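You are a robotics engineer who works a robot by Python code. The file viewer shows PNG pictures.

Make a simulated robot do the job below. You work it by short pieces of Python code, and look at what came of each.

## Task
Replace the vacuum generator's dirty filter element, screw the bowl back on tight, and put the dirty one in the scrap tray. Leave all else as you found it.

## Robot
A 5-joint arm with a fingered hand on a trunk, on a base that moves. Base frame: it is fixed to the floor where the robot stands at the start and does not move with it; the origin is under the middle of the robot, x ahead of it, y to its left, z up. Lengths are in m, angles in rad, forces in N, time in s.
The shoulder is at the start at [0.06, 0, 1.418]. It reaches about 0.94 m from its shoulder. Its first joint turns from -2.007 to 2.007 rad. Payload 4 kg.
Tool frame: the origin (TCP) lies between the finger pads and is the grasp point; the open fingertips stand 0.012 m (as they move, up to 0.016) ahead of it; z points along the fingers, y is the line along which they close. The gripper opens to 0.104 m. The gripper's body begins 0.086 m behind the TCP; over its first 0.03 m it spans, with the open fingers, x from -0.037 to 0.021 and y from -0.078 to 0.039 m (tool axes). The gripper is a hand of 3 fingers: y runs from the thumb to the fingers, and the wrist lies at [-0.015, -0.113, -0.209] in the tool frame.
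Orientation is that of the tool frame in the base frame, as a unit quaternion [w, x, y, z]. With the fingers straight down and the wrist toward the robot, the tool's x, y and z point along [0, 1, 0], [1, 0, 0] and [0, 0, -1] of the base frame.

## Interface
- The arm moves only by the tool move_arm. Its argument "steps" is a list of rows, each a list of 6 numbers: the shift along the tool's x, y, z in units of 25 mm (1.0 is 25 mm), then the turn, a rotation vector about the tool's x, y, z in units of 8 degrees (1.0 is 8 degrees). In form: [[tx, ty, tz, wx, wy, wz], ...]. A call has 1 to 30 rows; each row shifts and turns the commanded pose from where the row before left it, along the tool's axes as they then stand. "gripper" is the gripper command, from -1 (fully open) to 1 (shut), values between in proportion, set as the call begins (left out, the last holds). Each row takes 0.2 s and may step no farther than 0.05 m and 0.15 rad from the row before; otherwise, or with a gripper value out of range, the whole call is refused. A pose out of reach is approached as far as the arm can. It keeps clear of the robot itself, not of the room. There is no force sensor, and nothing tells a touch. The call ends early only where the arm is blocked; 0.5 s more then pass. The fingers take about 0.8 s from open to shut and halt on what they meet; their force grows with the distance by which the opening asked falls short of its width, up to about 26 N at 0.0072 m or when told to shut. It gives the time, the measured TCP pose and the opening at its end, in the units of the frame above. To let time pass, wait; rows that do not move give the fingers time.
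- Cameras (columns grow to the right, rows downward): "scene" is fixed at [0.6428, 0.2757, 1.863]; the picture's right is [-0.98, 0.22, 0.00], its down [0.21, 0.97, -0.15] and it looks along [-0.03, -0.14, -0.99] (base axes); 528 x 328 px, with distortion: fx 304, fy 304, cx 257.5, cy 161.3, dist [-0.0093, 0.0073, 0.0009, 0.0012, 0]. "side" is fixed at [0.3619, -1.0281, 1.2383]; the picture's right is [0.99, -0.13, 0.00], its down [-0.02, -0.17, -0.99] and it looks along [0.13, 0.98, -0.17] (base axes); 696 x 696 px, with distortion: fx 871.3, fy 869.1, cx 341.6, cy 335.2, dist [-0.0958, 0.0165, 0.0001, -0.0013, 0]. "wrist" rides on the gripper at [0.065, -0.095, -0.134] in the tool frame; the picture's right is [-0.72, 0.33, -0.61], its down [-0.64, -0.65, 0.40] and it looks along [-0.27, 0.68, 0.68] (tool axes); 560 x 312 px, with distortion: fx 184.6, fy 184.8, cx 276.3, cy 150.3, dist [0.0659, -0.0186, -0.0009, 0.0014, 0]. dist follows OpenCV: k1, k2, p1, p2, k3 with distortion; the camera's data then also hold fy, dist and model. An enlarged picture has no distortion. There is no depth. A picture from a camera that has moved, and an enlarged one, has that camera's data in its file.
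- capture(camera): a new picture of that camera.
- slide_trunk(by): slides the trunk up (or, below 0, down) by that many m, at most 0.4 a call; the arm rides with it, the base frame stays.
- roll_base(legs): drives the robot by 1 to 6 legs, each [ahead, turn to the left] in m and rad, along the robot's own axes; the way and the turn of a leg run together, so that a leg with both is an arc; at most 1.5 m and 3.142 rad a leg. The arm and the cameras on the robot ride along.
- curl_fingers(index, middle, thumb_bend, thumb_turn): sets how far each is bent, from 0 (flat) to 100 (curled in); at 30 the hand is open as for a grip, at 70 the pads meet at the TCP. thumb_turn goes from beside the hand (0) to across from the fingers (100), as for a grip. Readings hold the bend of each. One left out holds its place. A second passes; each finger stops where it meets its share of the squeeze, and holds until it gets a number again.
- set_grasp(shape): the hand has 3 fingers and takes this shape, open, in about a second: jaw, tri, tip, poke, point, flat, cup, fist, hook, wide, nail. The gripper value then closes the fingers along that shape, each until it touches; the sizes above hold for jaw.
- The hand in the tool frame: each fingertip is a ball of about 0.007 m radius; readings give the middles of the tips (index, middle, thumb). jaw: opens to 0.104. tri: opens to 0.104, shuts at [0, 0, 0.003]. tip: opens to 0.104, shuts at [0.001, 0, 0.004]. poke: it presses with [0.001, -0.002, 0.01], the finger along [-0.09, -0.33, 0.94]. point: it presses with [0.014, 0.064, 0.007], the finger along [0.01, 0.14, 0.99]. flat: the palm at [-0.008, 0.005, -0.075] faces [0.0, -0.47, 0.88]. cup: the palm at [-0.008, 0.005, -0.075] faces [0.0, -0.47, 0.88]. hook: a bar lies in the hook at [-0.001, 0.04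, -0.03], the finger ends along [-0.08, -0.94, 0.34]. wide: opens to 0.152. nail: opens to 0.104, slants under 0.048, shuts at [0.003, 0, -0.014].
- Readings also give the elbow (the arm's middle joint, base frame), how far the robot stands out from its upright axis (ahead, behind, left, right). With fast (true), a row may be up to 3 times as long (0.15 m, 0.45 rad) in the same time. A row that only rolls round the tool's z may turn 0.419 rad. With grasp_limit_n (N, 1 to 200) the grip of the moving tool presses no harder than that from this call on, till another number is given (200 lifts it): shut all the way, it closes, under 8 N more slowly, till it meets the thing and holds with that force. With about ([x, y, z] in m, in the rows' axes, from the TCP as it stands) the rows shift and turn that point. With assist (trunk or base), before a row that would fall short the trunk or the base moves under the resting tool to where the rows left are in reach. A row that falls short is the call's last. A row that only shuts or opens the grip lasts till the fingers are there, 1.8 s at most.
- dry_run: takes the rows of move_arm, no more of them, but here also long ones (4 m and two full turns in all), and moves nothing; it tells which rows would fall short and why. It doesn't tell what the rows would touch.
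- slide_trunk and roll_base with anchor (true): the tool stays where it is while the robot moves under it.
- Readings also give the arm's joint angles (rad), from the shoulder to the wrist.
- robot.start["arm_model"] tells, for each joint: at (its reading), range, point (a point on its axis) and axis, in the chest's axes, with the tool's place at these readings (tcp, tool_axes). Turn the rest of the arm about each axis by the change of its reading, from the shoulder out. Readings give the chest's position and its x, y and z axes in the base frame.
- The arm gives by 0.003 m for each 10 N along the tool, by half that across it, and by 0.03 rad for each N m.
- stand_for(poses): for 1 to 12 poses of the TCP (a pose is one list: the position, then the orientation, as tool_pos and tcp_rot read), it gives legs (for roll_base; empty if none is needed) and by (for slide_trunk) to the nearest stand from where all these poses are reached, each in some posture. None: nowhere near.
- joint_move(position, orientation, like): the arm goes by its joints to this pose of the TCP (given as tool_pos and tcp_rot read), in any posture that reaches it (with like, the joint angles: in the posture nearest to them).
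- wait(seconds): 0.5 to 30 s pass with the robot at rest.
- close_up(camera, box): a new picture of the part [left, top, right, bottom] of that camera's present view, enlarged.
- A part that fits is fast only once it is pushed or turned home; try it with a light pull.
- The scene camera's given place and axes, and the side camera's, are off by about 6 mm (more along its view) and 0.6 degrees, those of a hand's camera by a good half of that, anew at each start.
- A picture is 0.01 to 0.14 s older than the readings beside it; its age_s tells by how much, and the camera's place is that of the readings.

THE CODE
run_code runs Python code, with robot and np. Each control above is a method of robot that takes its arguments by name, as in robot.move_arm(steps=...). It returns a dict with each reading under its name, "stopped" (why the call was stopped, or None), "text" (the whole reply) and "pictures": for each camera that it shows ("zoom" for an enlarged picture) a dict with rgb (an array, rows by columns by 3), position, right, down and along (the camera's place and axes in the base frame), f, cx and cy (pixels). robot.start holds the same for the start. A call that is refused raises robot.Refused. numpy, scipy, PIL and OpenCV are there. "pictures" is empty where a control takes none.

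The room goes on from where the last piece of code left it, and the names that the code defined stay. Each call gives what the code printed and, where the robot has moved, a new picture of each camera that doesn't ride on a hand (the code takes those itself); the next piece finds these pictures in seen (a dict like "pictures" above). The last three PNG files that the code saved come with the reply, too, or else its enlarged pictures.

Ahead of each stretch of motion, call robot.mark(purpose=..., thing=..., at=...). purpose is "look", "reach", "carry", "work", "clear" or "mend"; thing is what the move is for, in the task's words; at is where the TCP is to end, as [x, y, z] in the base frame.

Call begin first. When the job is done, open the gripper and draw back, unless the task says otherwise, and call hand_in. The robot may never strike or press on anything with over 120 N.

Request:
begin()

```text
The code runs in /workdir/runs/start0.
time: 0.0
tool_pos: [0.3103, -0.1381, 0.9546]
tcp_rot: [0.204, 0.856, 0.454, 0.137]
finger_gap: 0.1035
shape: jaw
bend: [30.0, 30.0, 30.0, 97.0]
fingertips: [[0.0058, 0.0583, 0.0027], [-0.0111, 0.0589, 0.0043], [-0.0003, -0.0591, 0.0019]]
joint angles: [0.562, 1.684, 0.0, 2.328, 0.0, -2.011, 0.054]
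elbow: [0.3433, -0.1751, 1.3434]
trunk travel left (down, up): [-0.931, 0.059]
robot x, y, heading: [0.0004, 0.0018, 0.003]
stands out: [0.426, 0.286, 0.326, 0.326]
chest position: [-0.0002, 0.0003, 1.4186]
chest axes: [[1.0, 0.0, 0.0], [0.0, 1.0, 0.0], [0.0, 0.0, 1.0]]
at 0 s; pictures: scene, side
```

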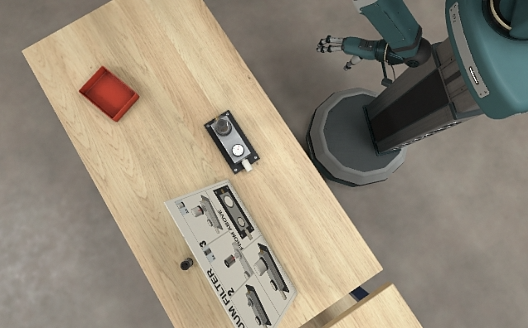

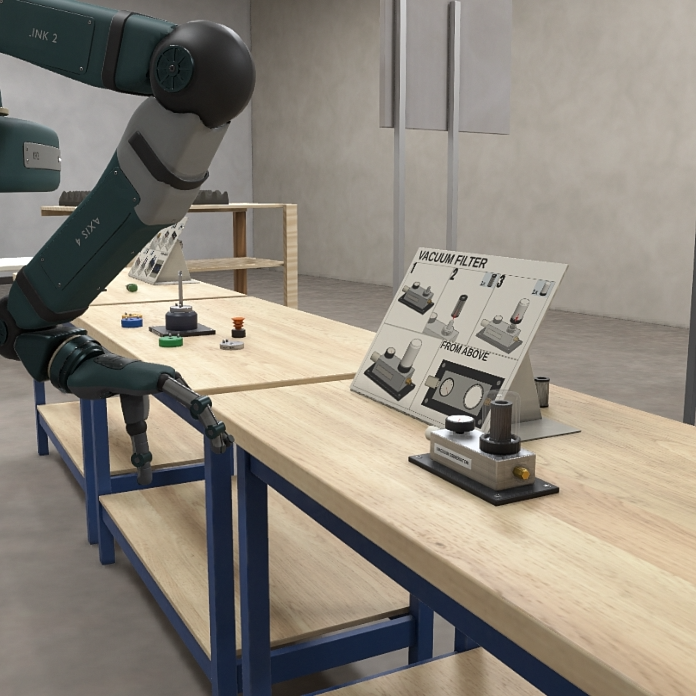

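```python
from PIL import Image
print(robot.start.keys())
print(robot.start["arm_model"])
def zoom(cam, box, name):
    r = robot.close_up(camera=cam, box=box)
    p = r["pictures"]["zoom"]
    Image.fromarray(p["rgb"]).save(name)
    print(name, p["rgb"].shape, {k:v for k,v in p.items() if k!='rgb'})
    return p
z1=zoom("side",[345,235,585,445],"z1.png")
z2=zoom("side",[400,370,570,515],"z2.png")
z3=zoom("scene",[150,170,310,328],"z3.png")
```

```text
dict_keys(['stopped', 'text', 'time', 'tool_pos', 'tcp_rot', 'finger_gap', 'shape', 'bend', 'fingertips', 'joint angles', 'elbow', 'trunk travel left (down, up)', 'robot x, y, heading', 'stands out', 'chest position', 'chest axes', 'pictures', 'arm_model'])
{'at': [0.56252, 1.68477, 0.0, 2.32827, 0.0, -2.0101, 0.05411], 'range': [[-1.95477, 1.95477], [-0.31416, 2.70526], [0.0, 0.0], [0.03491, 2.56563], [0.0, 0.0], [-2.00713, 2.00713], [-3.00197, 3.00197]], 'point': [[0.06, 0.0, -0.0999], [0.06, 0.0, 0.0001], [0.1455, -0.054, -0.0115], [0.3416, -0.1776, -0.0757], [0.2885, -0.1441, -0.1773], [0.1324, -0.0457, -0.3325], [0.1861, -0.0796, -0.3619]], 'axis': [[0.0, 0.0, -1.0], [0.5334, 0.8459, 0.0], [0.0, 0.0, 0.0], [0.5334, 0.8459, 0.0], [0.0, 0.0, 0.0], [0.5334, 0.8459, 0.0], [0.7681, -0.4843, -0.4189]], 'slides': [False, False, False, False, False, False, False], 'tcp': [0.31, -0.1376, -0.4624], 'tool_axes': [[0.5518, 0.8326, 0.0491], [0.7218, -0.5062, 0.4721], [0.4179, -0.225, -0.8802]]}
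z1.png (696, 696, 3) {'position': array([ 0.3619, -1.0281,  1.2383]), 'right': array([ 0.9916, -0.1293,  0.    ]), 'down': array([-0.0222, -0.17  , -0.9852]), 'along': array([ 0.1274,  0.9769, -0.1714]), 'f': 2500.4, 'cx': -9.8, 'cy': 334.0, 'age_s': 0.029}
z2.png (696, 696, 3) {'position': array([ 0.3619, -1.0281,  1.2383]), 'right': array([ 0.9916, -0.1293,  0.    ]), 'down': array([-0.0222, -0.17  , -0.9852]), 'along': array([ 0.1274,  0.9769, -0.1714]), 'f': 3510.1, 'cx': -235.5, 'cy': -89.6, 'age_s': 0.029}
z3.png (328, 528, 3) {'position': array([0.6428, 0.2757, 1.863 ]), 'right': array([-0.9764,  0.216 ,  0.    ]), 'down': array([ 0.2136,  0.9658, -0.1472]), 'along': array([-0.0318, -0.1438, -0.9891]), 'f': 630.6, 'cx': 321.4, 'cy': -18.2, 'age_s': 0.034}
at 0 s; pictures: z1.png, z2.png, z3.png
```

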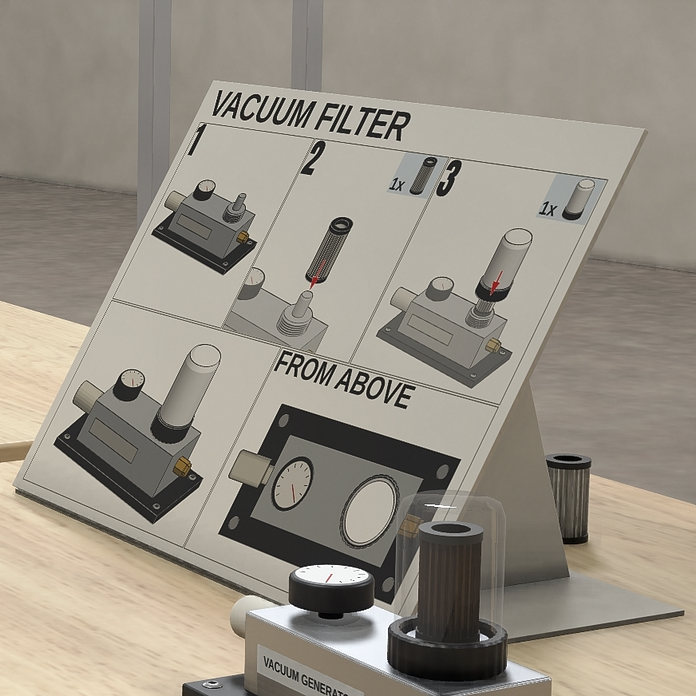

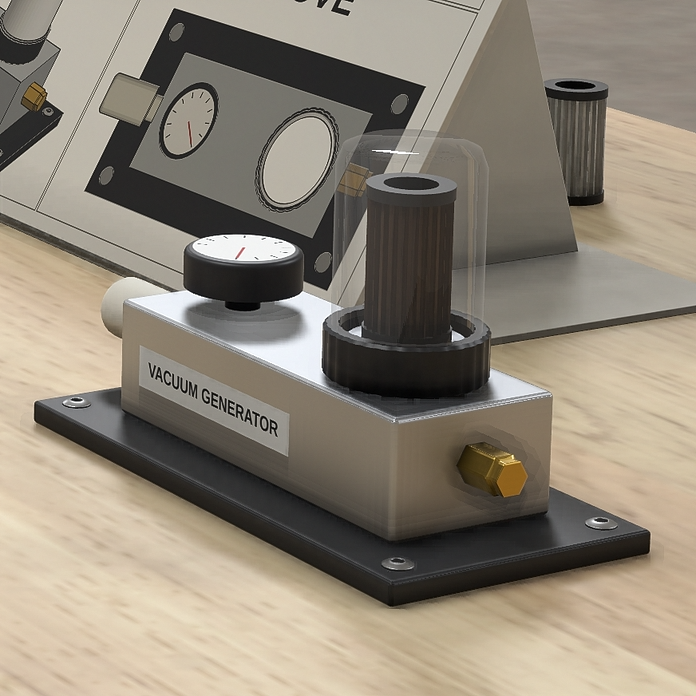

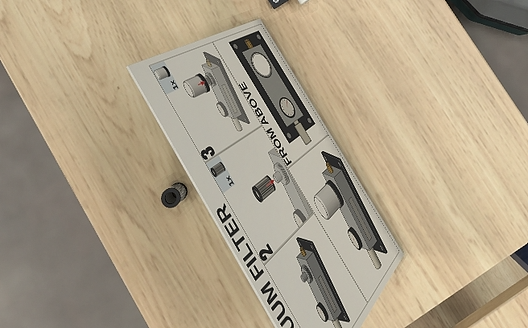

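```python
z4=zoom("scene",[190,105,278,177],"z4.png")
z5=zoom("scene",[143,237,231,291],"z5.png")
z6=zoom("scene",[65,60,153,130],"z6.png")
```

```text
z4.png (328, 528, 3) {'position': array([0.6428, 0.2757, 1.863 ]), 'right': array([-0.9764,  0.216 ,  0.    ]), 'down': array([ 0.2136,  0.9658, -0.1472]), 'along': array([-0.0318, -0.1438, -0.9891]), 'f': 1384.8, 'cx': 371.2, 'cy': 256.8, 'age_s': 0.034}
z5.png (328, 528, 3) {'position': array([0.6428, 0.2757, 1.863 ]), 'right': array([-0.9764,  0.216 ,  0.    ]), 'down': array([ 0.2136,  0.9658, -0.1472]), 'along': array([-0.0318, -0.1438, -0.9891]), 'f': 1816.4, 'cx': 686.2, 'cy': -450.0, 'age_s': 0.034}
z6.png (328, 528, 3) {'position': array([0.6428, 0.2757, 1.863 ]), 'right': array([-0.9764,  0.216 ,  0.    ]), 'down': array([ 0.2136,  0.9658, -0.1472]), 'along': array([-0.0318, -0.1438, -0.9891]), 'f': 1415.8, 'cx': 958.8, 'cy': 474.5, 'age_s': 0.034}
at 0 s; pictures: z4.png, z5.png, z6.png
```

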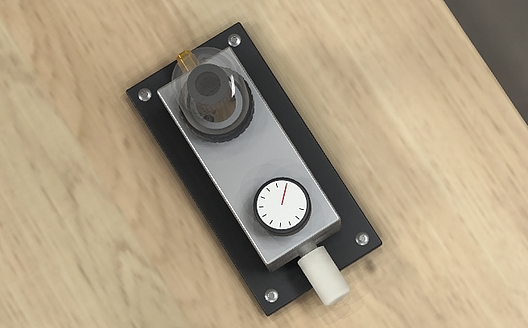

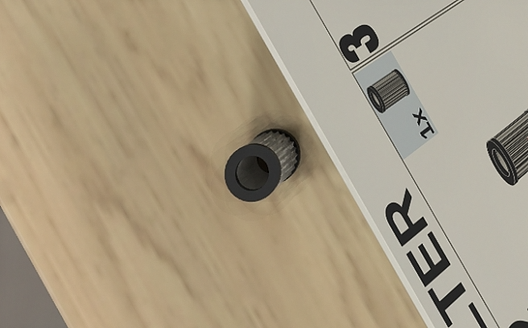

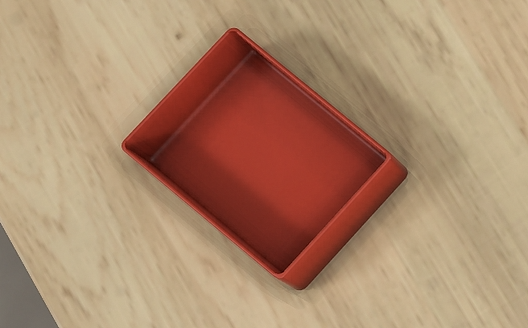

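```python
z7=zoom("side",[445,375,561,491],"z7.png")
z8=zoom("side",[490,340,606,456],"z8.png")
r=robot.capture(camera="wrist"); p=r["pictures"]["wrist"]; Image.fromarray(p["rgb"]).save("w.png"); print({k:v for k,v in p.items() if k!='rgb'})
for c in ("scene","side"):
    print({k:v for k,v in robot.start["pictures"][c].items() if k!='rgb'})
```

```text
z7.png (696, 696, 3) {'position': array([ 0.3619, -1.0281,  1.2383]), 'right': array([ 0.9916, -0.1293,  0.    ]), 'down': array([-0.0222, -0.17  , -0.9852]), 'along': array([ 0.1274,  0.9769, -0.1714]), 'f': 5136.5, 'cx': -610.9, 'cy': -234.8, 'age_s': 0.029}
z8.png (696, 696, 3) {'position': array([ 0.3619, -1.0281,  1.2383]), 'right': array([ 0.9916, -0.1293,  0.    ]), 'down': array([-0.0222, -0.17  , -0.9852]), 'along': array([ 0.1274,  0.9769, -0.1714]), 'f': 5106.6, 'cx': -872.7, 'cy': -25.2, 'age_s': 0.029}
{'position': array([ 0.2229, -0.0053,  1.0321]), 'right': array([-0.4189, -0.6246,  0.6592]), 'down': array([-0.6564, -0.2934, -0.6951]), 'along': array([ 0.6274, -0.7238, -0.287 ]), 'f': 184.6, 'cx': 276.3, 'cy': 150.3, 'fy': 184.8, 'dist': array([ 0.0659, -0.0186, -0.0009,  0.0014,  0.    ]), 'model': 'radial', 'age_s': 0.03}
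{'position': array([0.6428, 0.2757, 1.863 ]), 'right': array([-0.9764,  0.216 ,  0.    ]), 'down': array([ 0.2136,  0.9658, -0.1472]), 'along': array([-0.0318, -0.1438, -0.9891]), 'f': 304.0, 'cx': 257.5, 'cy': 161.3, 'fy': 304.0, 'dist': array([-0.0093,  0.0073,  0.0009,  0.0012,  0.    ]), 'model': 'radial', 'age_s': 0.034}
{'position': array([ 0.3619, -1.0281,  1.2383]), 'right': array([ 0.9916, -0.1293,  0.    ]), 'down': array([-0.0222, -0.17  , -0.9852]), 'along': array([ 0.1274,  0.9769, -0.1714]), 'f': 871.3, 'cx': 341.6, 'cy': 335.2, 'fy': 869.1, 'dist': array([-0.0958,  0.0165,  0.0001, -0.0013,  0.    ]), 'model': 'radial', 'age_s': 0.029}
at 0 s; pictures: z7.png, z8.png, w.png
```

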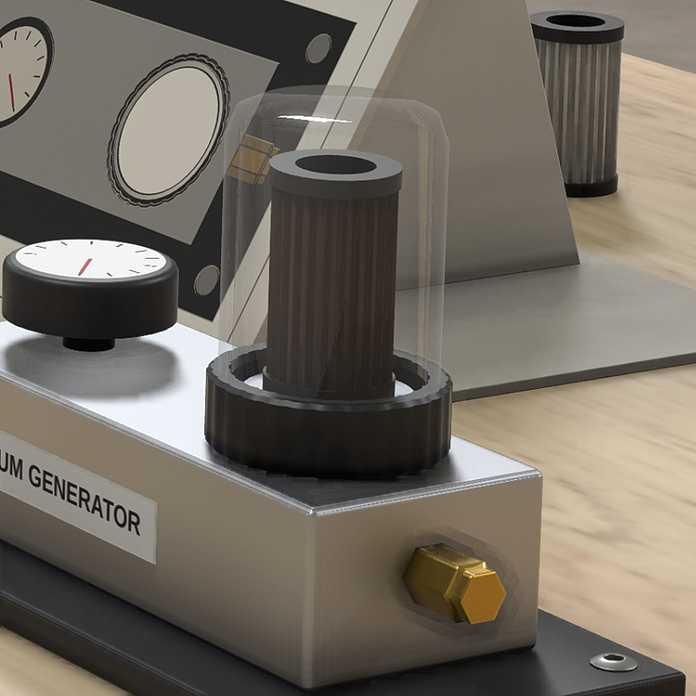

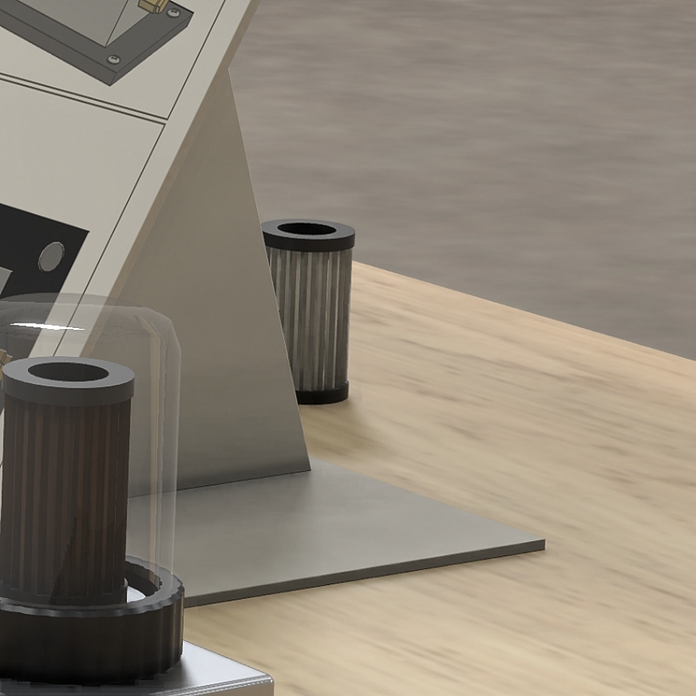

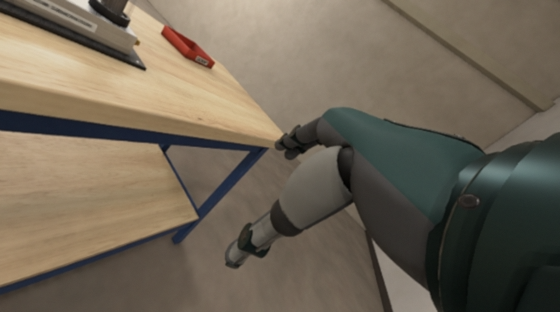

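```python
import cv2
from scipy.spatial.transform import Rotation as Rot
np.set_printoptions(precision=4, suppress=True)
def ray(p,u,v):
    if 'dist' in p and p['dist'] is not None:
        K=np.array([[p['f'],0,p['cx']],[0,p.get('fy',p['f']),p['cy']],[0,0,1.]])
        x,y=cv2.undistortPoints(np.array([[[u,v]]],float),K,np.array(p['dist']))[0,0]
    else:
        x=(u-p['cx'])/p['f']; y=(v-p['cy'])/p['f']
    d=x*np.array(p['right'])+y*np.array(p['down'])+np.array(p['along'])
    return np.array(p['position'],float), d/np.linalg.norm(d)
def tri(*obs):
    A=np.zeros((3,3));b=np.zeros(3);rs=[]
    for p,u,v in obs:
        o,d=ray(p,u,v); M=np.eye(3)-np.outer(d,d); A+=M;b+=M@o; rs.append((o,M))
    X=np.linalg.solve(A,b)
    return X,[round(float(np.linalg.norm(M@(X-o))),4) for o,M in rs]
def onz(p,u,v,z):
    o,d=ray(p,u,v); return o+d*(z-o[2])/d[2]
def proj(p,X):
    X=np.atleast_2d(X)-np.array(p['position'])
    c=np.stack([X@p['right'],X@p['down'],X@p['along']],1)
    if 'dist' in p:
        K=np.array([[p['f'],0,p['cx']],[0,p.get('fy',p['f']),p['cy']],[0,0,1.]])
        return cv2.projectPoints(c,np.zeros(3),np.zeros(3),K,np.array(p['dist']))[0][:,0].squeeze()
    return np.stack([p['f']*c[:,0]/c[:,2]+p['cx'],p['f']*c[:,1]/c[:,2]+p['cy']],1).squeeze()
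print('dirty top',tri((z7,335,163),(z4,207,82)))
print('new top',tri((z8,307,229),(z5,252,173)))
print('gauge',tri((z2,243,248),(z4,282,204)))
print('bolt1',tri((z2,397,562),(z4,234,40)))
print('bolt2',tri((z2,600,521),(z4,145,94)))
print('bolt3',tri((z2,75,401),(z4,362,239)))
print('plate c1',tri((z2,392,587),(z4,240,22)))
print('plate c2',tri((z2,650,532),(z4,126,89)))
print('plate c3',tri((z2,34,403),(z4,382,244)))
print('body c1',tri((z2,396,422),(z4,227,47)))
print('body c2',tri((z2,552,393),(z4,158,88)))
S=robot.start['pictures']['scene']; D=robot.start['pictures']['side']
print('sign top near',tri((z1,644,128),(z3,126,67)))
print('sign bottom near',(onz(z3,261,18,0.9)))
W=p
zw=zoom("wrist",[60,0,240,100],"zw.png")
```

```text
dirty top (array([0.6981, 0.0055, 0.9657]), [0.0027, 0.0027])
new top (array([0.8997, 0.4004, 0.9024]), [0.0029, 0.0029])
gauge (array([0.6675, 0.089 , 0.923 ]), [0.0029, 0.0029])
bolt1 (array([ 0.6783, -0.0526,  0.8634]), [0.003, 0.003])
bolt2 (array([ 0.7514, -0.0264,  0.8634]), [0.0033, 0.0033])
bolt3 (array([0.6168, 0.1155, 0.8631]), [0.0025, 0.0025])
plate c1 (array([ 0.6718, -0.0663,  0.861 ]), [0.0037, 0.0037])
plate c2 (array([ 0.7647, -0.0338,  0.8618]), [0.0033, 0.0033])
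plate c3 (array([0.6035, 0.1219, 0.8609]), [0.0027, 0.0027])
body c1 (array([ 0.6825, -0.0359,  0.9017]), [0.0025, 0.0025])
body c2 (array([ 0.7376, -0.0171,  0.9024]), [0.0034, 0.0034])
sign top near (array([0.865 , 0.216 , 1.1205]), [0.0018, 0.0018])
sign bottom near [0.7142 0.1704 0.9   ]
zw.png (312, 560, 3) {'position': array([ 0.2229, -0.0053,  1.0321]), 'right': array([-0.4189, -0.6246,  0.6592]), 'down': array([-0.6564, -0.2934, -0.6951]), 'along': array([ 0.6274, -0.7238, -0.287 ]), 'f': 591.7, 'cx': 666.5, 'cy': 464.1, 'age_s': 0.03}
at 0 s; pictures: zw.png
```

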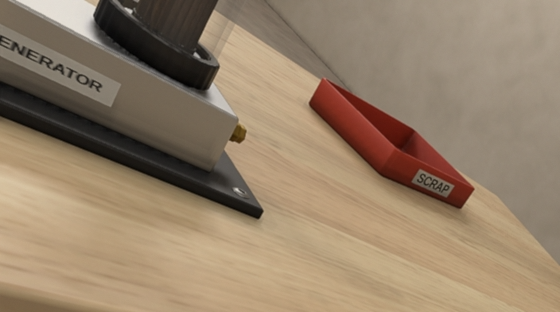

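```python
zt=0.852
for n,uv in dict(benchFR=(383,270),benchF2=(205,3),benchBL=(22,51),benchB2=(172,326),benchL2=(112,0),benchR2=(298,327)).items():
    print(n,onz(S,*uv,zt))
print('sign near bottom',onz(z3,261,18,zt+0.003),'far bottom',onz(z3,404,255,zt+0.003))
print('side sign far bottom', onz(z1,14,490,zt+0.002),'tri',tri((z1,14,488),(z3,404,255)))
print('base plate corner',onz(z8,545,548,zt), onz(z8,185,606,zt), 'leg',onz(z8,311,470,zt+0.002), onz(z8,130,495,zt+0.002), onz(z8,311,455,zt+0.002))
print('new elem bottom',onz(z8,312,398,zt))
zh=zoom("side",[20,300,250,530],"zh.png")
zh2=zoom("scene",[305,15,415,85],"zh2.png")
zh3=zoom("side",[110,360,250,500],"zh3.png")
```

```text
benchFR [0.295  0.5577 0.852 ]
benchF2 [ 0.6717 -0.4849  0.852 ]
benchBL [ 1.347  -0.4433  0.852 ]
benchB2 [0.983  0.5777 0.852 ]
benchL2 [ 1.0031 -0.5718  0.852 ]
benchR2 [0.6001 0.6648 0.852 ]
sign near bottom [0.7176 0.1655 0.855 ] far bottom [0.5785 0.5657 0.855 ]
side sign far bottom [0.5854 0.5645 0.854 ] tri (array([0.582 , 0.5648, 0.8558]), [0.0035, 0.0035])
base plate corner [0.9101 0.2349 0.852 ] [0.7968 0.1961 0.852 ] leg [0.8731 0.3114 0.854 ] [0.8142 0.293  0.854 ] [0.8788 0.3268 0.854 ]
new elem bottom [0.9048 0.3959 0.852 ]
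zh.png (696, 696, 3) {'position': array([ 0.3619, -1.0281,  1.2383]), 'right': array([ 0.9916, -0.1293,  0.    ]), 'down': array([-0.0222, -0.17  , -0.9852]), 'along': array([ 0.1274,  0.9769, -0.1714]), 'f': 2578.6, 'cx': 967.2, 'cy': 106.9, 'age_s': 0.029}
zh2.png (328, 528, 3) {'position': array([0.6428, 0.2757, 1.863 ]), 'right': array([-0.9764,  0.216 ,  0.    ]), 'down': array([ 0.2136,  0.9658, -0.1472]), 'along': array([-0.0318, -0.1438, -0.9891]), 'f': 1419.2, 'cx': -215.1, 'cy': 685.0, 'age_s': 0.034}
zh3.png (696, 696, 3) {'position': array([ 0.3619, -1.0281,  1.2383]), 'right': array([ 0.9916, -0.1293,  0.    ]), 'down': array([-0.0222, -0.17  , -0.9852]), 'along': array([ 0.1274,  0.9769, -0.1714]), 'f': 4269.5, 'cx': 1145.0, 'cy': -121.6, 'age_s': 0.029}
at 0 s; pictures: zh.png, zh2.png, zh3.png
```

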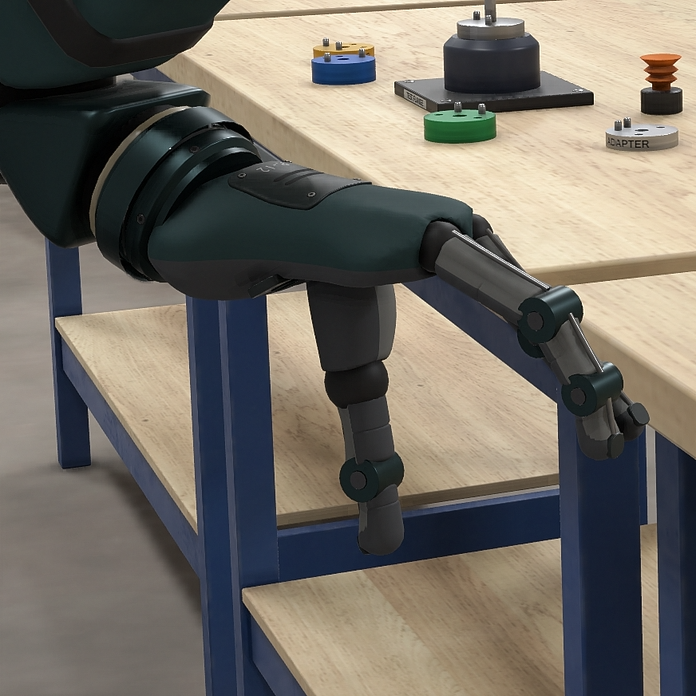

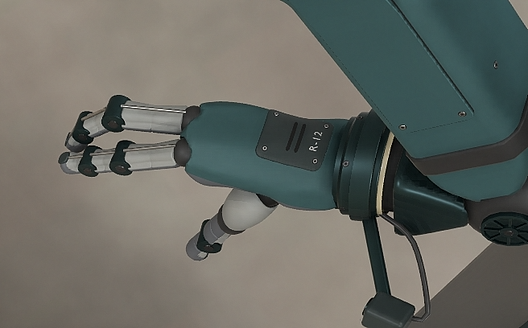

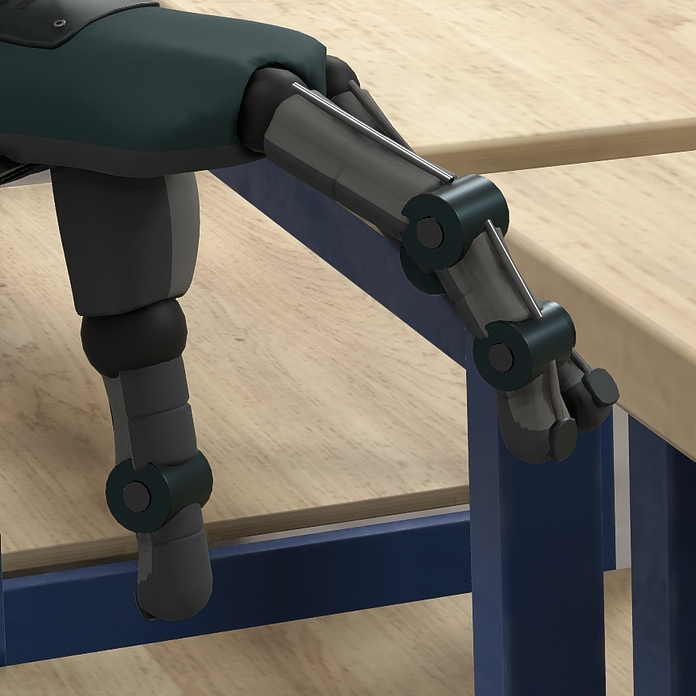

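```python
def q2R(q): return Rot.from_quat([q[1],q[2],q[3],q[0]]).as_matrix()
def R2q(R):
    q=Rot.from_matrix(R).as_quat(); return [float(q[3]),float(q[0]),float(q[1]),float(q[2])]
st=robot.start
print(st['tool_pos'],st['tcp_rot'],st['fingertips'],st['joint angles'])
P0=np.array(st['tool_pos']);R0=q2R(st['tcp_rot'])
pts=dict(mMCP=((275,112),(190,120)),mPIP=((455,218),(115,113)),mDIP=((525,345),(83,130)),mTIP=((535,430),(73,143)),
 iMCP=((330,85),(182,152)),iTIP=((585,400),(68,162)),tB=((125,170),(255,203)),tMCP=((135,338),(228,222)),tIP=((160,486),(208,236)),tTIP=((175,585),(196,250)))
for k,(a,b) in pts.items():
    X,e=tri((zh3,*a),(zh2,*b)); print(k,X,R0.T@(X-P0),e)
for i,t in enumerate(st['fingertips']):
    X=P0+R0@np.array(t); print(i,X,proj(zh3,X),proj(zh2,X),proj(W,X))
```

```text
[0.3103, -0.1381, 0.9546] [0.204, 0.856, 0.454, 0.137] [[0.0058, 0.0583, 0.0027], [-0.0111, 0.0589, 0.0043], [-0.0003, -0.0591, 0.0019]] [0.562, 1.684, 0.0, 2.328, 0.0, -2.011, 0.054]
mMCP [ 0.2929 -0.1383  1.037 ] [-0.0057  0.0266 -0.0797] [0.0011, 0.0011]
mPIP [ 0.3306 -0.1625  1.019 ] [-0.006   0.0575 -0.0426] [0.0009, 0.0009]
mDIP [ 0.3444 -0.1688  0.9931] [-0.005   0.0584 -0.0126] [0.0008, 0.0008]
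mTIP [ 0.3465 -0.1704  0.9752] [-0.006   0.0522  0.0044] [0.0003, 0.0003]
iMCP [ 0.3034 -0.1183  1.038 ] [ 0.0169  0.0246 -0.0807] [0.0009, 0.0009]
iTIP [ 0.3554 -0.1567  0.9775] [0.0104 0.0528 0.003 ] [0.0017, 0.0017]
tB [ 0.2563 -0.0865  1.013 ] [ 0.0163 -0.0373 -0.0856] [0.0007, 0.0007]
tMCP [ 0.259  -0.0934  0.9759] [ 0.0101 -0.0495 -0.0503] [0.0007, 0.0007]
tIP [ 0.2626 -0.0996  0.944 ] [ 0.0054 -0.0588 -0.0194] [0.0005, 0.0005]
tTIP [ 0.2647 -0.1005  0.9215] [ 0.0047 -0.0676  0.0015] [0.0009, 0.0009]
0 [ 0.3567 -0.1633  0.9801] [582.8942 394.6421] [ 61.8822 151.959 ] [283.5446 145.64  ]
1 [ 0.3485 -0.178   0.9782] [542.7959 426.1523] [ 67.8074 130.9072] [292.9141 155.0961]
2 [ 0.2683 -0.109   0.9249] [183.1813 580.7905] [187.9418 237.9795] [241.4875 255.6544]
at 0 s; pictures: none, as the robot has not moved
```

```python
zb=zoom("scene",[285,65,435,205],"zb.png")
zr=zoom("side",[400,100,696,396],"zr.png")
Image.fromarray(W['rgb']).resize((1400,780),Image.LANCZOS).save("wbig.png")
U=np.array([-0.3398,0.9405,0]);V=np.array([0.9405,0.3398,0])
def uv(p): p=np.array(p); return np.array([p[:2]@U[:2],p[:2]@V[:2]])
for c in [(234,29),(122,147),(283,277),(391,156),(407,172),(302,289)]:
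    X=onz(z6,*c,0.89); print(c,X,uv(X))
print(tri((z6,391,156),(zw,385,142)))
```

```text
zb.png (328, 528, 3) {'position': array([0.6428, 0.2757, 1.863 ]), 'right': array([-0.9764,  0.216 ,  0.    ]), 'down': array([ 0.2136,  0.9658, -0.1472]), 'along': array([-0.0318, -0.1438, -0.9891]), 'f': 711.7, 'cx': 23.8, 'cy': 226.0, 'age_s': 0.034}
zr.png (696, 696, 3) {'position': array([ 0.3619, -1.0281,  1.2383]), 'right': array([ 0.9916, -0.1293,  0.    ]), 'down': array([-0.0222, -0.17  , -0.9852]), 'along': array([ 0.1274,  0.9769, -0.1714]), 'f': 1988.7, 'cx': -133.6, 'cy': 552.9, 'age_s': 0.029}
(234, 29) [ 1.0565 -0.3005  0.89  ] [-0.6416  0.8915]
(122, 147) [ 1.148  -0.2285  0.89  ] [-0.605   1.0021]
(283, 277) [ 1.0491 -0.1077  0.89  ] [-0.4578  0.9501]
(391, 156) [ 0.9601 -0.18    0.89  ] [-0.4955  0.8418]
(407, 172) [ 0.9508 -0.1656  0.89  ] [-0.4788  0.8379]
(302, 289) [ 1.0373 -0.0961  0.89  ] [-0.4428  0.9429]
(array([ 0.9584, -0.1741,  0.8952]), [0.0031, 0.0031])
at 0 s; pictures: zb.png, zr.png, wbig.png
```

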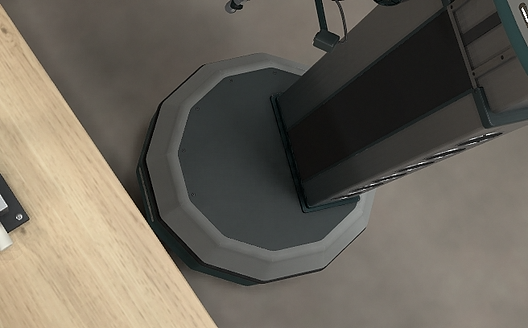

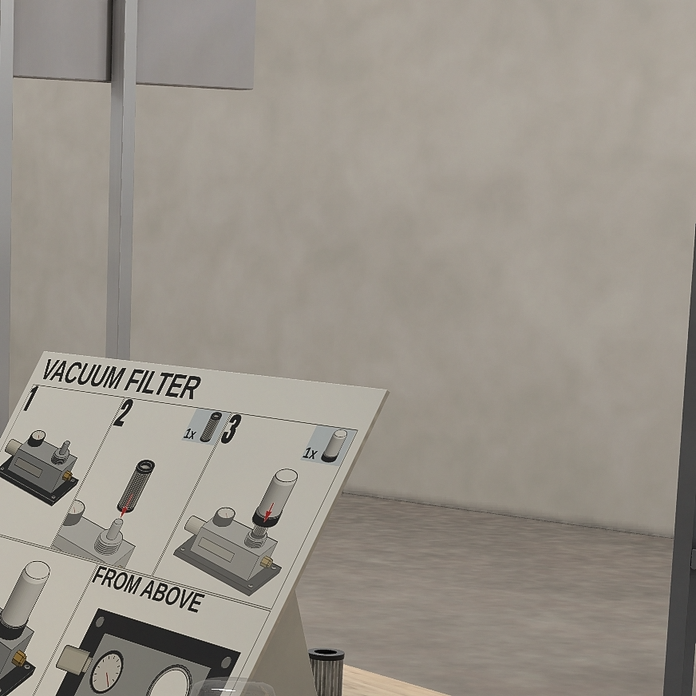

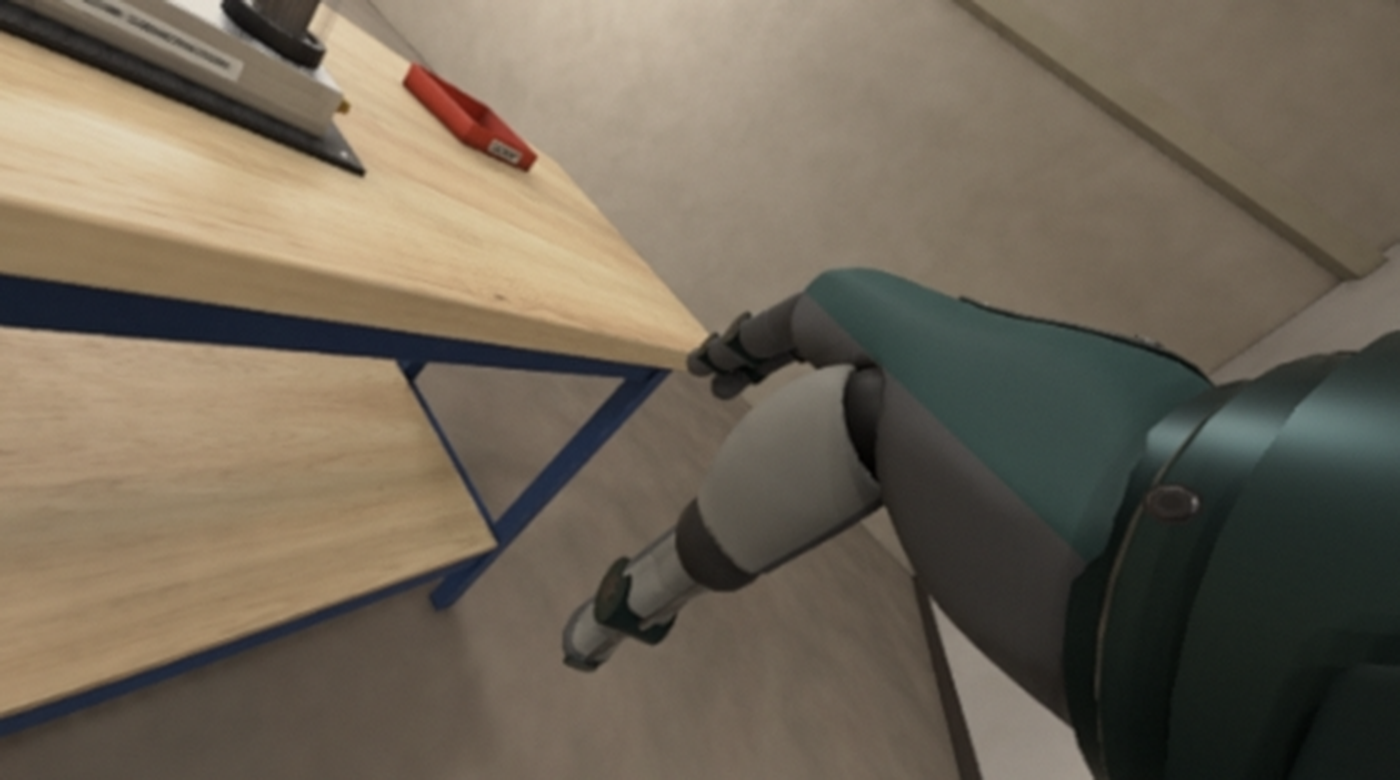

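```python
def wb(u,v): return (u/2.5-0.3,v/2.5-0.3)
def onplane(p,u,v,n,c):
    o,d=ray(p,u,v); return o+d*(c-o@n)/(d@n)
for n,c in dict(foot=(440,607),wall1=(425,62),wall2=(365,0),wall3=(730,395),wall4=(915,580),wall5=(980,780)).items():
    X=onz(W,*wb(*c),0.0); print(n,X,uv(X))
print('bench corner',uv(onz(W,*wb(715,340),zt)), uv(onz(W,*wb(540,150),zt)), uv(onz(W,*wb(0,200),zt)))
for c in [(497,545),(0,715),(665,372),(0,327),(0,735)]:
    X=onplane(W,*wb(*c),V,0.49); print(c,X,uv(X))
for n,c in dict(w1=(345,493),w2=(672,537)).items():
    X=onz(zr,*c,0.0); print(n,X,uv(X))
for c in [(690,300),(688,420),(696,230)]:
    o,d=ray(D,*c); print('post',uv(o),uv(d/np.linalg.norm(d[:2])), onz(D,*c,0) if d[2]<0 else '')
for c in [(400,240),(453,240)]:
    o,d=ray(D,*c); print('post2',uv(o),uv(d/np.linalg.norm(d[:2])))
# base outline
for z in (0.05,0.15,0.25):
    print(z,[onz(zb,*c,z)[:2].round(3) for c in [(146,158),(157,104),(204,63),(263,52),(160,217),(205,263),(268,281),(326,266),(367,225),(137,172),(248,287)]])
zz=zoom("side",[0,380,316,696],"zz.png")
zp=zoom("side",[560,200,696,440],"zp.png")
```

```text
foot [ 0.7846 -0.5709  0.    ] [-0.8036  0.5439]
wall1 [ 6.9179 -0.9574  0.    ] [-3.2511  6.1809]
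wall2 [ 7.8141 -0.399   0.    ] [-3.0305  7.2136]
wall3 [ 2.4716 -3.1333  0.    ] [-3.7867  1.2599]
wall4 [ 0.7752 -4.3049  0.    ] [-4.3122 -0.7337]
wall5 [-0.1445 -2.9197  0.    ] [-2.6969 -1.128 ]
bench corner [-0.9081  0.5433] [-0.8695  1.1694] [-0.1249  0.4786]
(497, 545) [ 0.6947 -0.4807  0.3562] [-0.6882  0.49  ]
(0, 715) [ 0.5272 -0.0171  0.3474] [-0.1952  0.49  ]
(665, 372) [ 0.7039 -0.5062  0.7995] [-0.7153  0.49  ]
(0, 327) [0.5073 0.0379 0.777 ] [-0.1368  0.49  ]
(0, 735) [ 0.5289 -0.0219  0.305 ] [-0.2003  0.49  ]
w1 [3.5659 7.2802 0.    ] [5.6354 5.8276]
w2 [4.3698 5.9833 0.    ] [4.1424 6.1429]
post [-1.0899 -0.009 ] [0.6483 0.7614] [5.3957 7.7882 0.    ]
post [-1.0899 -0.009 ] [0.643  0.7658] [2.784  3.1474 0.    ]
post [-1.0899 -0.009 ] [0.6469 0.7625] [13.7983 22.4108  0.    ]
post2 [-1.0899 -0.009 ] [0.8561 0.5169]
post2 [-1.0899 -0.009 ] [0.8234 0.5675]
0.05 [array([ 0.234, -0.094]), array([ 0.17, -0.23]), array([ 0.02 , -0.313]), array([-0.141, -0.309]), array([0.236, 0.065]), array([0.153, 0.205]), array([0.008, 0.285]), array([-0.147,  0.28 ]), array([-0.279,  0.201]), array([ 0.266, -0.063]), array([0.062, 0.288])]
0.15 [array([ 0.257, -0.074]), array([ 0.196, -0.202]), array([ 0.055, -0.281]), array([-0.098, -0.277]), array([0.259, 0.077]), array([0.18 , 0.209]), array([0.043, 0.284]), array([-0.103,  0.279]), array([-0.228,  0.205]), array([ 0.287, -0.044]), array([0.094, 0.288])]
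0.25 [array([ 0.279, -0.053]), array([ 0.222, -0.174]), array([ 0.089, -0.248]), array([-0.055, -0.244]), array([0.281, 0.088]), array([0.207, 0.213]), array([0.078, 0.284]), array([-0.06 ,  0.279]), array([-0.178,  0.209]), array([ 0.307, -0.026]), array([0.126, 0.287])]
zz.png (696, 696, 3) {'position': array([ 0.3619, -1.0281,  1.2383]), 'right': array([ 0.9916, -0.1293,  0.    ]), 'down': array([-0.0222, -0.17  , -0.9852]), 'along': array([ 0.1274,  0.9769, -0.1714]), 'f': 1849.1, 'cx': 748.3, 'cy': -95.4, 'age_s': 0.029}
zp.png (696, 696, 3) {'position': array([ 0.3619, -1.0281,  1.2383]), 'right': array([ 0.9916, -0.1293,  0.    ]), 'down': array([-0.0222, -0.17  , -0.9852]), 'along': array([ 0.1274,  0.9769, -0.1714]), 'f': 2473.0, 'cx': -375.2, 'cy': 392.3, 'age_s': 0.029}
at 0 s; pictures: zz.png, zp.png
```

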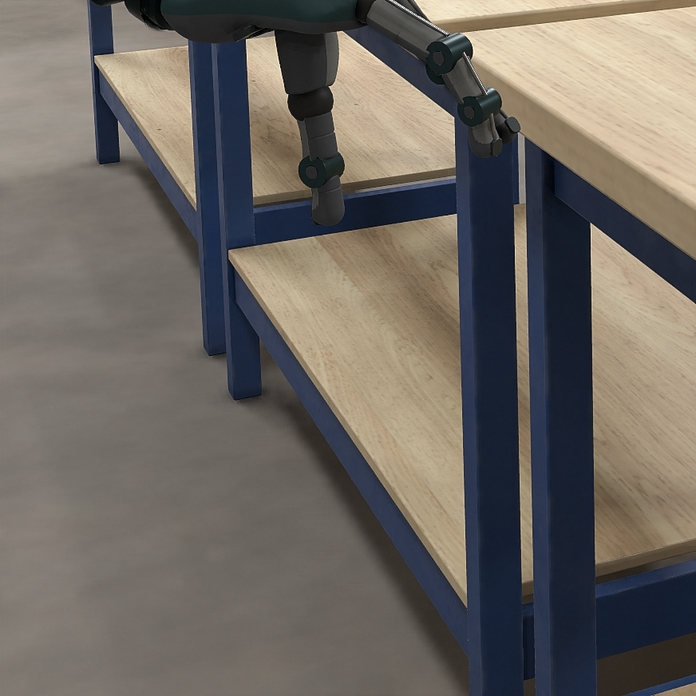

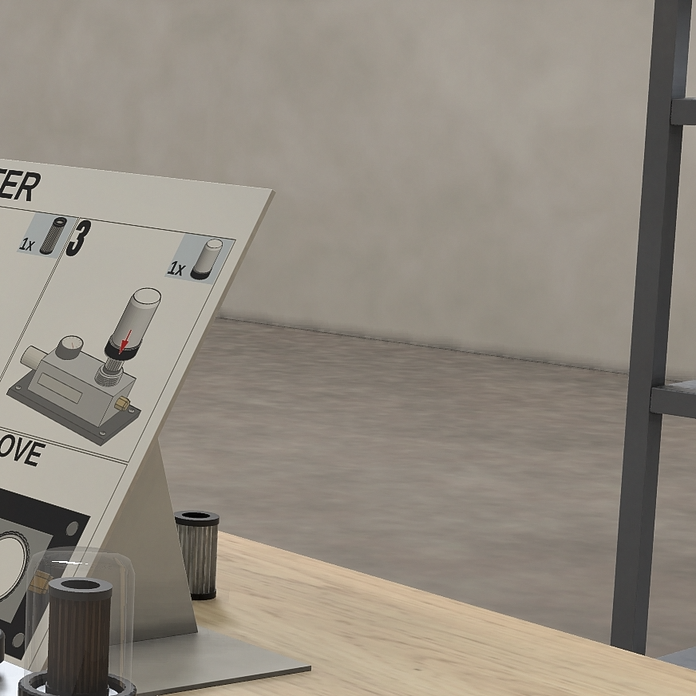

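```python
F=onz(zz,234,398,0); print('foot',F,uv(F))
F2=onz(zz,100,163,0); print('foot2',F2,uv(F2))
v0=uv(F)[1]
for c in [(228,252),(237,275),(237,300),(466,607),(466,632),(466,668),(224,45)]:
    X=onplane(zz,*c,V,v0); print(c,X,uv(X))
# base top face heights: choose z at which the polygon is centred on the origin
outer=[(146,158),(157,104),(204,63),(263,52),(160,217),(205,263),(268,281),(326,266),(367,225)]
inner=[(178,153),(187,110),(223,77),(269,68),(190,200),(225,237),(273,251),(321,239),(354,208)]
for nm,pp in (('outer',outer),('inner',inner)):
    for z in np.arange(0.05,0.35,0.025):
        Q=np.array([onz(zb,*c,z)[:2] for c in pp]); A=np.c_[2*Q,np.ones(len(Q))]; s=np.linalg.lstsq(A,(Q**2).sum(1),rcond=None)[0]
        print(nm,round(z,3),s[:2],np.sqrt(s[2]+s[:2]@s[:2]).round(3))
for c in [(272,95),(303,212),(360,199)]: print(onz(zb,*c,0.22))
zc=zoom("scene",[400,0,528,160],"zc.png")
```

```text
foot [-0.0781  1.7306  0.    ] [1.6542 0.5146]
foot2 [-0.533   2.9723  0.    ] [2.9765 0.5087]
(228, 252) [-0.0744  1.7203  0.2399] [1.6432 0.5146]
(237, 275) [-0.0542  1.6644  0.2237] [1.5838 0.5146]
(237, 300) [-0.0574  1.6732  0.1812] [1.5931 0.5146]
(466, 607) [0.3026 0.6768 0.2402] [0.5337 0.5146]
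(466, 632) [0.3018 0.679  0.2121] [0.536  0.5146]
(466, 668) [0.3007 0.6821 0.1711] [0.5393 0.5146]
(224, 45) [-0.058   1.6749  0.5733] [1.5949 0.5146]
outer 0.05 [-0.0594 -0.0158] 0.308
outer 0.075 [-0.0497 -0.0118] 0.303
outer 0.1 [-0.04   -0.0078] 0.299
outer 0.125 [-0.0303 -0.0038] 0.295
outer 0.15 [-0.0207  0.0002] 0.291
outer 0.175 [-0.011   0.0043] 0.286
outer 0.2 [-0.0013  0.0083] 0.282
outer 0.225 [0.0084 0.0123] 0.278
outer 0.25 [0.0181 0.0163] 0.274
outer 0.275 [0.0277 0.0203] 0.269
outer 0.3 [0.0374 0.0244] 0.265
outer 0.325 [0.0471 0.0284] 0.261
inner 0.05 [-0.086  -0.0261] 0.246
inner 0.075 [-0.076  -0.0219] 0.243
inner 0.1 [-0.0659 -0.0177] 0.24
inner 0.125 [-0.0559 -0.0136] 0.236
inner 0.15 [-0.0458 -0.0094] 0.233
inner 0.175 [-0.0358 -0.0053] 0.229
inner 0.2 [-0.0257 -0.0011] 0.226
inner 0.225 [-0.0157  0.0031] 0.223
inner 0.25 [-0.0056  0.0072] 0.219
inner 0.275 [0.0044 0.0114] 0.216
inner 0.3 [0.0145 0.0155] 0.212
inner 0.325 [0.0245 0.0197] 0.209
[-0.0602 -0.1449  0.22  ]
[-0.0553  0.1457  0.22  ]
[-0.1944  0.1447  0.22  ]
zc.png (328, 528, 3) {'position': array([0.6428, 0.2757, 1.863 ]), 'right': array([-0.9764,  0.216 ,  0.    ]), 'down': array([ 0.2136,  0.9658, -0.1472]), 'along': array([-0.0318, -0.1438, -0.9891]), 'f': 621.8, 'cx': -29.3, 'cy': 331.0, 'age_s': 0.034}
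at 0 s; pictures: zc.png
```

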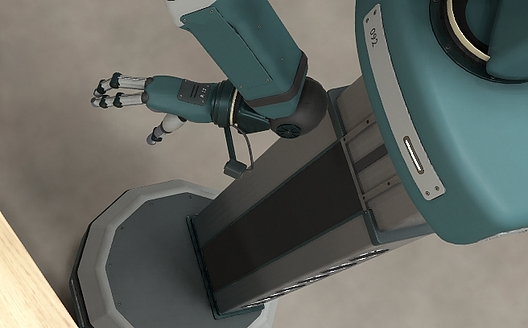

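```python
from scipy.optimize import least_squares
AM=robot.start['arm_model']; JI=[0,1,3,5,6]
AT=np.array(AM['at'])[JI]; PT=np.array(AM['point'])[JI]; AX=np.array(AM['axis'])[JI]; AX/=np.linalg.norm(AX,axis=1)[:,None]
RG=np.array(AM['range'])[JI]
Rt0=Rot.from_matrix(np.array(AM['tool_axes']).T).as_matrix(); Pt0=np.array(AM['tcp'])
print('model vs reading',Pt0+st['chest position'],P0,Rot.from_matrix(Rt0.T@R0).as_rotvec())
A_=Rt0.T@AX[4]; print('roll axis in tool',A_, 'wrist in tool',Rt0.T@(PT[3]-Pt0), Rt0.T@(PT[4]-Pt0))
def fkc(q):
    R=np.eye(3);t=np.zeros(3);js=[]
    for i in range(5):
        js.append(R@PT[i]+t)
        Ri=Rot.from_rotvec(AX[i]*(q[i]-AT[i])).as_matrix()
        t=t+R@(PT[i]-Ri@PT[i]); R=R@Ri
    return R@Pt0+t,R@Rt0,js
CH=dict(p=np.array([0,0,1.418]),R=np.eye(3))
def fk(q,ch=None):
    ch=ch or CH
    p,R,js=fkc(q); return ch['p']+ch['R']@p, ch['R']@R,[ch['p']+ch['R']@j for j in js]
PITCH0=np.arcsin(-AX[4][2])-(AT[1]+AT[2]+AT[3])
def ik(X,pitch,roll,off=(0,0,0),ch=None,q0=None):
    "tool point off at X, roll axis pitched down by pitch, roll joint at roll"
    off=np.array(off,float); ch=ch or CH
    def mk(x): return np.array([x[0],x[1],x[2],pitch-PITCH0-x[1]-x[2],roll])
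    def f(x):
        p,R,_=fk(mk(x),ch); return p+R@off-X
    d=ch['R'].T@(np.array(X)-ch['p'])-[0.06,0,0]
    x0=np.array([-np.arctan2(d[1],d[0]),1.2,1.3]) if q0 is None else np.array(q0[:3])
    x0[2]=max(x0[2],0.3)
    s=least_squares(f,x0,bounds=([-3,-1,0.22],[3,3,3.0]),xtol=1e-12,ftol=1e-12,gtol=1e-12)
    return mk(s.x),float(np.linalg.norm(s.fun))
def pitch_of(q): return q[1]+q[2]+q[3]+PITCH0
ZD=np.arcsin(A_[2]); print('pitch for z down',ZD)
a_=A_.copy(); b_=np.array([0,A_[2],-A_[1]]); b_/=np.linalg.norm(b_); x_=np.array([1.,0,0])
def xab(t): t=np.array(t); return np.stack([t@x_,t@a_,t@b_],-1)
def rows_from(poses):
    rows=[]
    for (p0,Ra),(p1,Rb) in zip(poses[:-1],poses[1:]):
        rows.append(list(Ra.T@(p1-p0)/0.025)+list(Rot.from_matrix(Ra.T@Rb).as_rotvec()/np.radians(8)))
    return [[float(x) for x in r] for r in rows]
def getq(r): return np.array(r['joint angles'])[JI]
print(fk(getq(st))[:2])
q,e=ik(np.array([0.697,0.0,1.10]),np.pi/2,2.85,off=b_*0.018); print(q,e,fk(q))
q,e=ik(np.array([0.697,0.0,0.96]),ZD,0); print(q,e,fk(q)[1])
r=robot.dry_run(steps=[[0,0,0,0,0,0]]); print(r)
```

```text
model vs reading [ 0.3098 -0.1373  0.9562] [ 0.3103 -0.1381  0.9546] [-0.0021  0.0013 -0.0019]
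roll axis in tool [0.     0.6018 0.7987] wrist in tool [-0.0151 -0.1134 -0.2092] [-0.0151 -0.0713 -0.1533]
pitch for z down 0.9250767382720074
(array([ 0.3106, -0.1378,  0.956 ]), array([[ 0.5512,  0.7213,  0.4194],
       [ 0.8329, -0.5052, -0.2258],
       [ 0.0491,  0.4738, -0.8793]]))
[-0.0151  1.1113  1.1589  0.8713  2.85  ] 2.506240203509369e-16 (array([0.7142, 0.0054, 1.1   ]), array([[ 0.3019, -0.7614,  0.5737],
       [-0.9533, -0.2411,  0.1817],
       [-0.0001, -0.6018, -0.7987]]), [array([0.06  , 0.    , 1.3181]), array([0.06  , 0.    , 1.4181]), array([0.3808, 0.0048, 1.535 ]), array([0.6761, 0.0092, 1.3353]), array([0.676 , 0.0092, 1.2654])])
[ 0.0236  1.2991  1.397  -0.2003  0.    ] 4.4855877914539434e-13 [[ 0.0236  0.9997  0.    ]
 [ 0.9997 -0.0236  0.    ]
 [ 0.      0.     -1.    ]]
{'stopped': None, 'text': 'every row is in reach\nfingertips at the last pose, as now bent (base frame): [[0.356, -0.163, 0.981], [0.348, -0.178, 0.979], [0.268, -0.108, 0.926]]', 'every row is in reach': '', 'fingertips at the last pose, as now bent (base frame)': [[0.356, -0.163, 0.981], [0.348, -0.178, 0.979], [0.268, -0.108, 0.926]], 'pictures': {}}
at 0 s; pictures: scene, side
```

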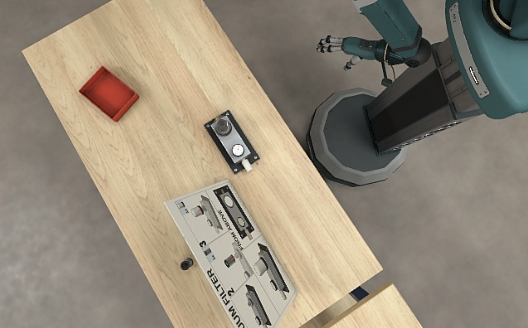

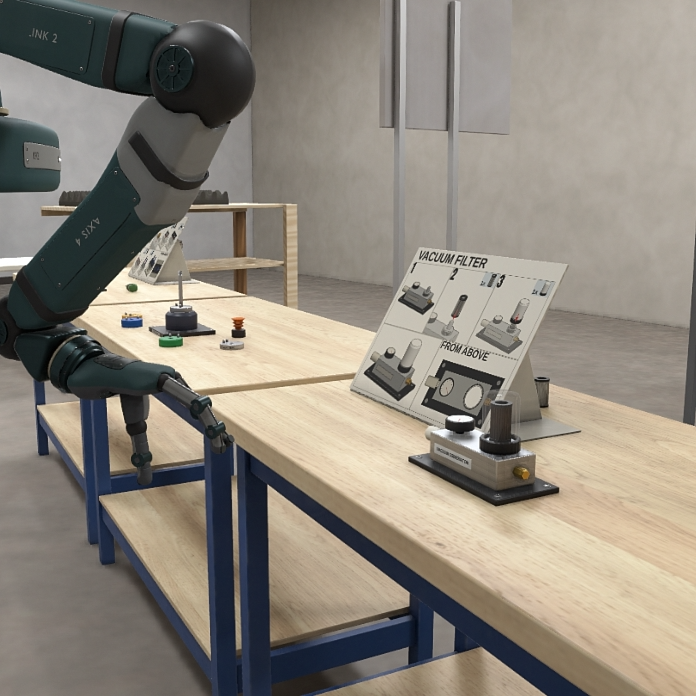

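```python
HAND=np.array([[-0.011,0.033,-0.080,.012],[-0.011,0.064,-0.043,.012],[-0.011,0.065,-0.013,.011],[-0.011,0.059,0.004,.008],
 [0.012,0.031,-0.081,.012],[0.009,0.063,-0.043,.012],[0.006,0.059,0.003,.008],
 [0.011,-0.031,-0.086,.018],[0.005,-0.043,-0.050,.012],[0,-0.052,-0.019,.011],[0,-0.06,0.002,.009],
 [0.065,-0.095,-0.134,.03],[-0.01,-0.02,-0.10,.04],[-0.015,-0.06,-0.14,.045],[-0.015,-0.113,-0.209,.055]])
def spheres(q,ch=None):
    p,R,js=fk(q,ch)
    S_=[np.r_[p+R@h[:3],h[3]] for h in HAND]
    for t in np.linspace(0,1,9):
        S_.append(np.r_[js[2]+(js[3]-js[2])*t,0.065-0.015*t]); S_.append(np.r_[js[1]+(js[2]-js[1])*t,0.07])
    return np.array(S_)
def d_sign(P):
    u=P[:,:2]@U[:2]; v=P[:,:2]@V[:2]; z=P[:,2]
    e=np.array([0.887-0.731,1.1205-0.855]); L=np.linalg.norm(e); e/=L
    s=np.clip((v-0.731)*e[0]+(z-0.855)*e[1],0,L); du=np.maximum(0,np.maximum(-0.093-u,u-0.335))
    return np.sqrt((v-0.731-s*e[0])**2+(z-0.855-s*e[1])**2+du**2)-P[:,3]
def d_box(P,u0,u1,v0,v1,z1):
    u=P[:,:2]@U[:2]; v=P[:,:2]@V[:2]
    return np.sqrt(np.maximum(0,np.maximum(u0-u,u-u1))**2+np.maximum(0,np.maximum(v0-v,v-v1))**2+np.maximum(0,P[:,2]-z1)**2)-P[:,3]
def clear(qs,ch=None):
    P=np.vstack([spheres(q,ch) for q in qs])
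    return dict(sign=d_sign(P).min().round(3),bench=d_box(P,-0.875,2,0.467,1.12,0.852).min().round(3),gen=d_box(P,-0.27,-0.06,0.625,0.69,0.925).min().round(3),bowl=d_box(P,-0.26,-0.205,0.63,0.685,0.982).min().round(3),tray=d_box(P,-0.645,-0.44,0.835,1.005,0.895).min().round(3))
def ease(n,r=0.25):
    t=(np.arange(n)+0.5)/n; w=np.minimum(1,np.minimum(t,1-t)/r) if r>0 else np.ones(n)
    w=np.maximum(w,0.25); return np.r_[0,np.cumsum(w)/w.sum()]
def rows_q(qs,ch=None): return rows_from([fk(q,ch)[:2] for q in qs])
def rowmax(rows):
    r=np.array(rows); return (np.linalg.norm(r[:,:3],axis=1).max()*0.025).round(4),(np.linalg.norm(r[:,3:],axis=1).max()*np.radians(8)).round(4)
QC=AT.copy()
BW=np.array([0.697,0.0,0.98])
q1,e=ik(np.array([0.697,0.0,1.10]),np.pi/2,2.85,off=b_*0.018)
qs=[QC+(q1-QC)*s for s in ease(28,0.15)]
rows=rows_q(qs); print(rowmax(rows),clear(qs))
for q in qs[::4]: print(fk(q)[0],pitch_of(q).round(2))
r=robot.dry_run(steps=rows); print(r['text'])
```

```text
(np.float64(0.0263), np.float64(0.1157)) {'sign': np.float64(0.199), 'bench': np.float64(-0.004), 'gen': np.float64(0.033), 'bowl': np.float64(-0.001), 'tray': np.float64(0.269)}
[ 0.31   -0.1376  0.9556] 0.43
[ 0.3487 -0.1347  0.924 ] 0.53
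[ 0.4326 -0.127   0.8871] 0.72
[ 0.5215 -0.1135  0.8829] 0.91
[ 0.6053 -0.0911  0.9096] 1.1
[ 0.6717 -0.0585  0.9651] 1.29
[ 0.7091 -0.0173  1.0478] 1.47
[0.7142 0.0054 1.1   ] 1.57
every row is in reach
fingertips at the last pose, as now bent (base frame): [[0.673, -0.014, 1.063], [0.668, 0.003, 1.061], [0.76, 0.02, 1.134]]
at 0 s; pictures: scene, side
```

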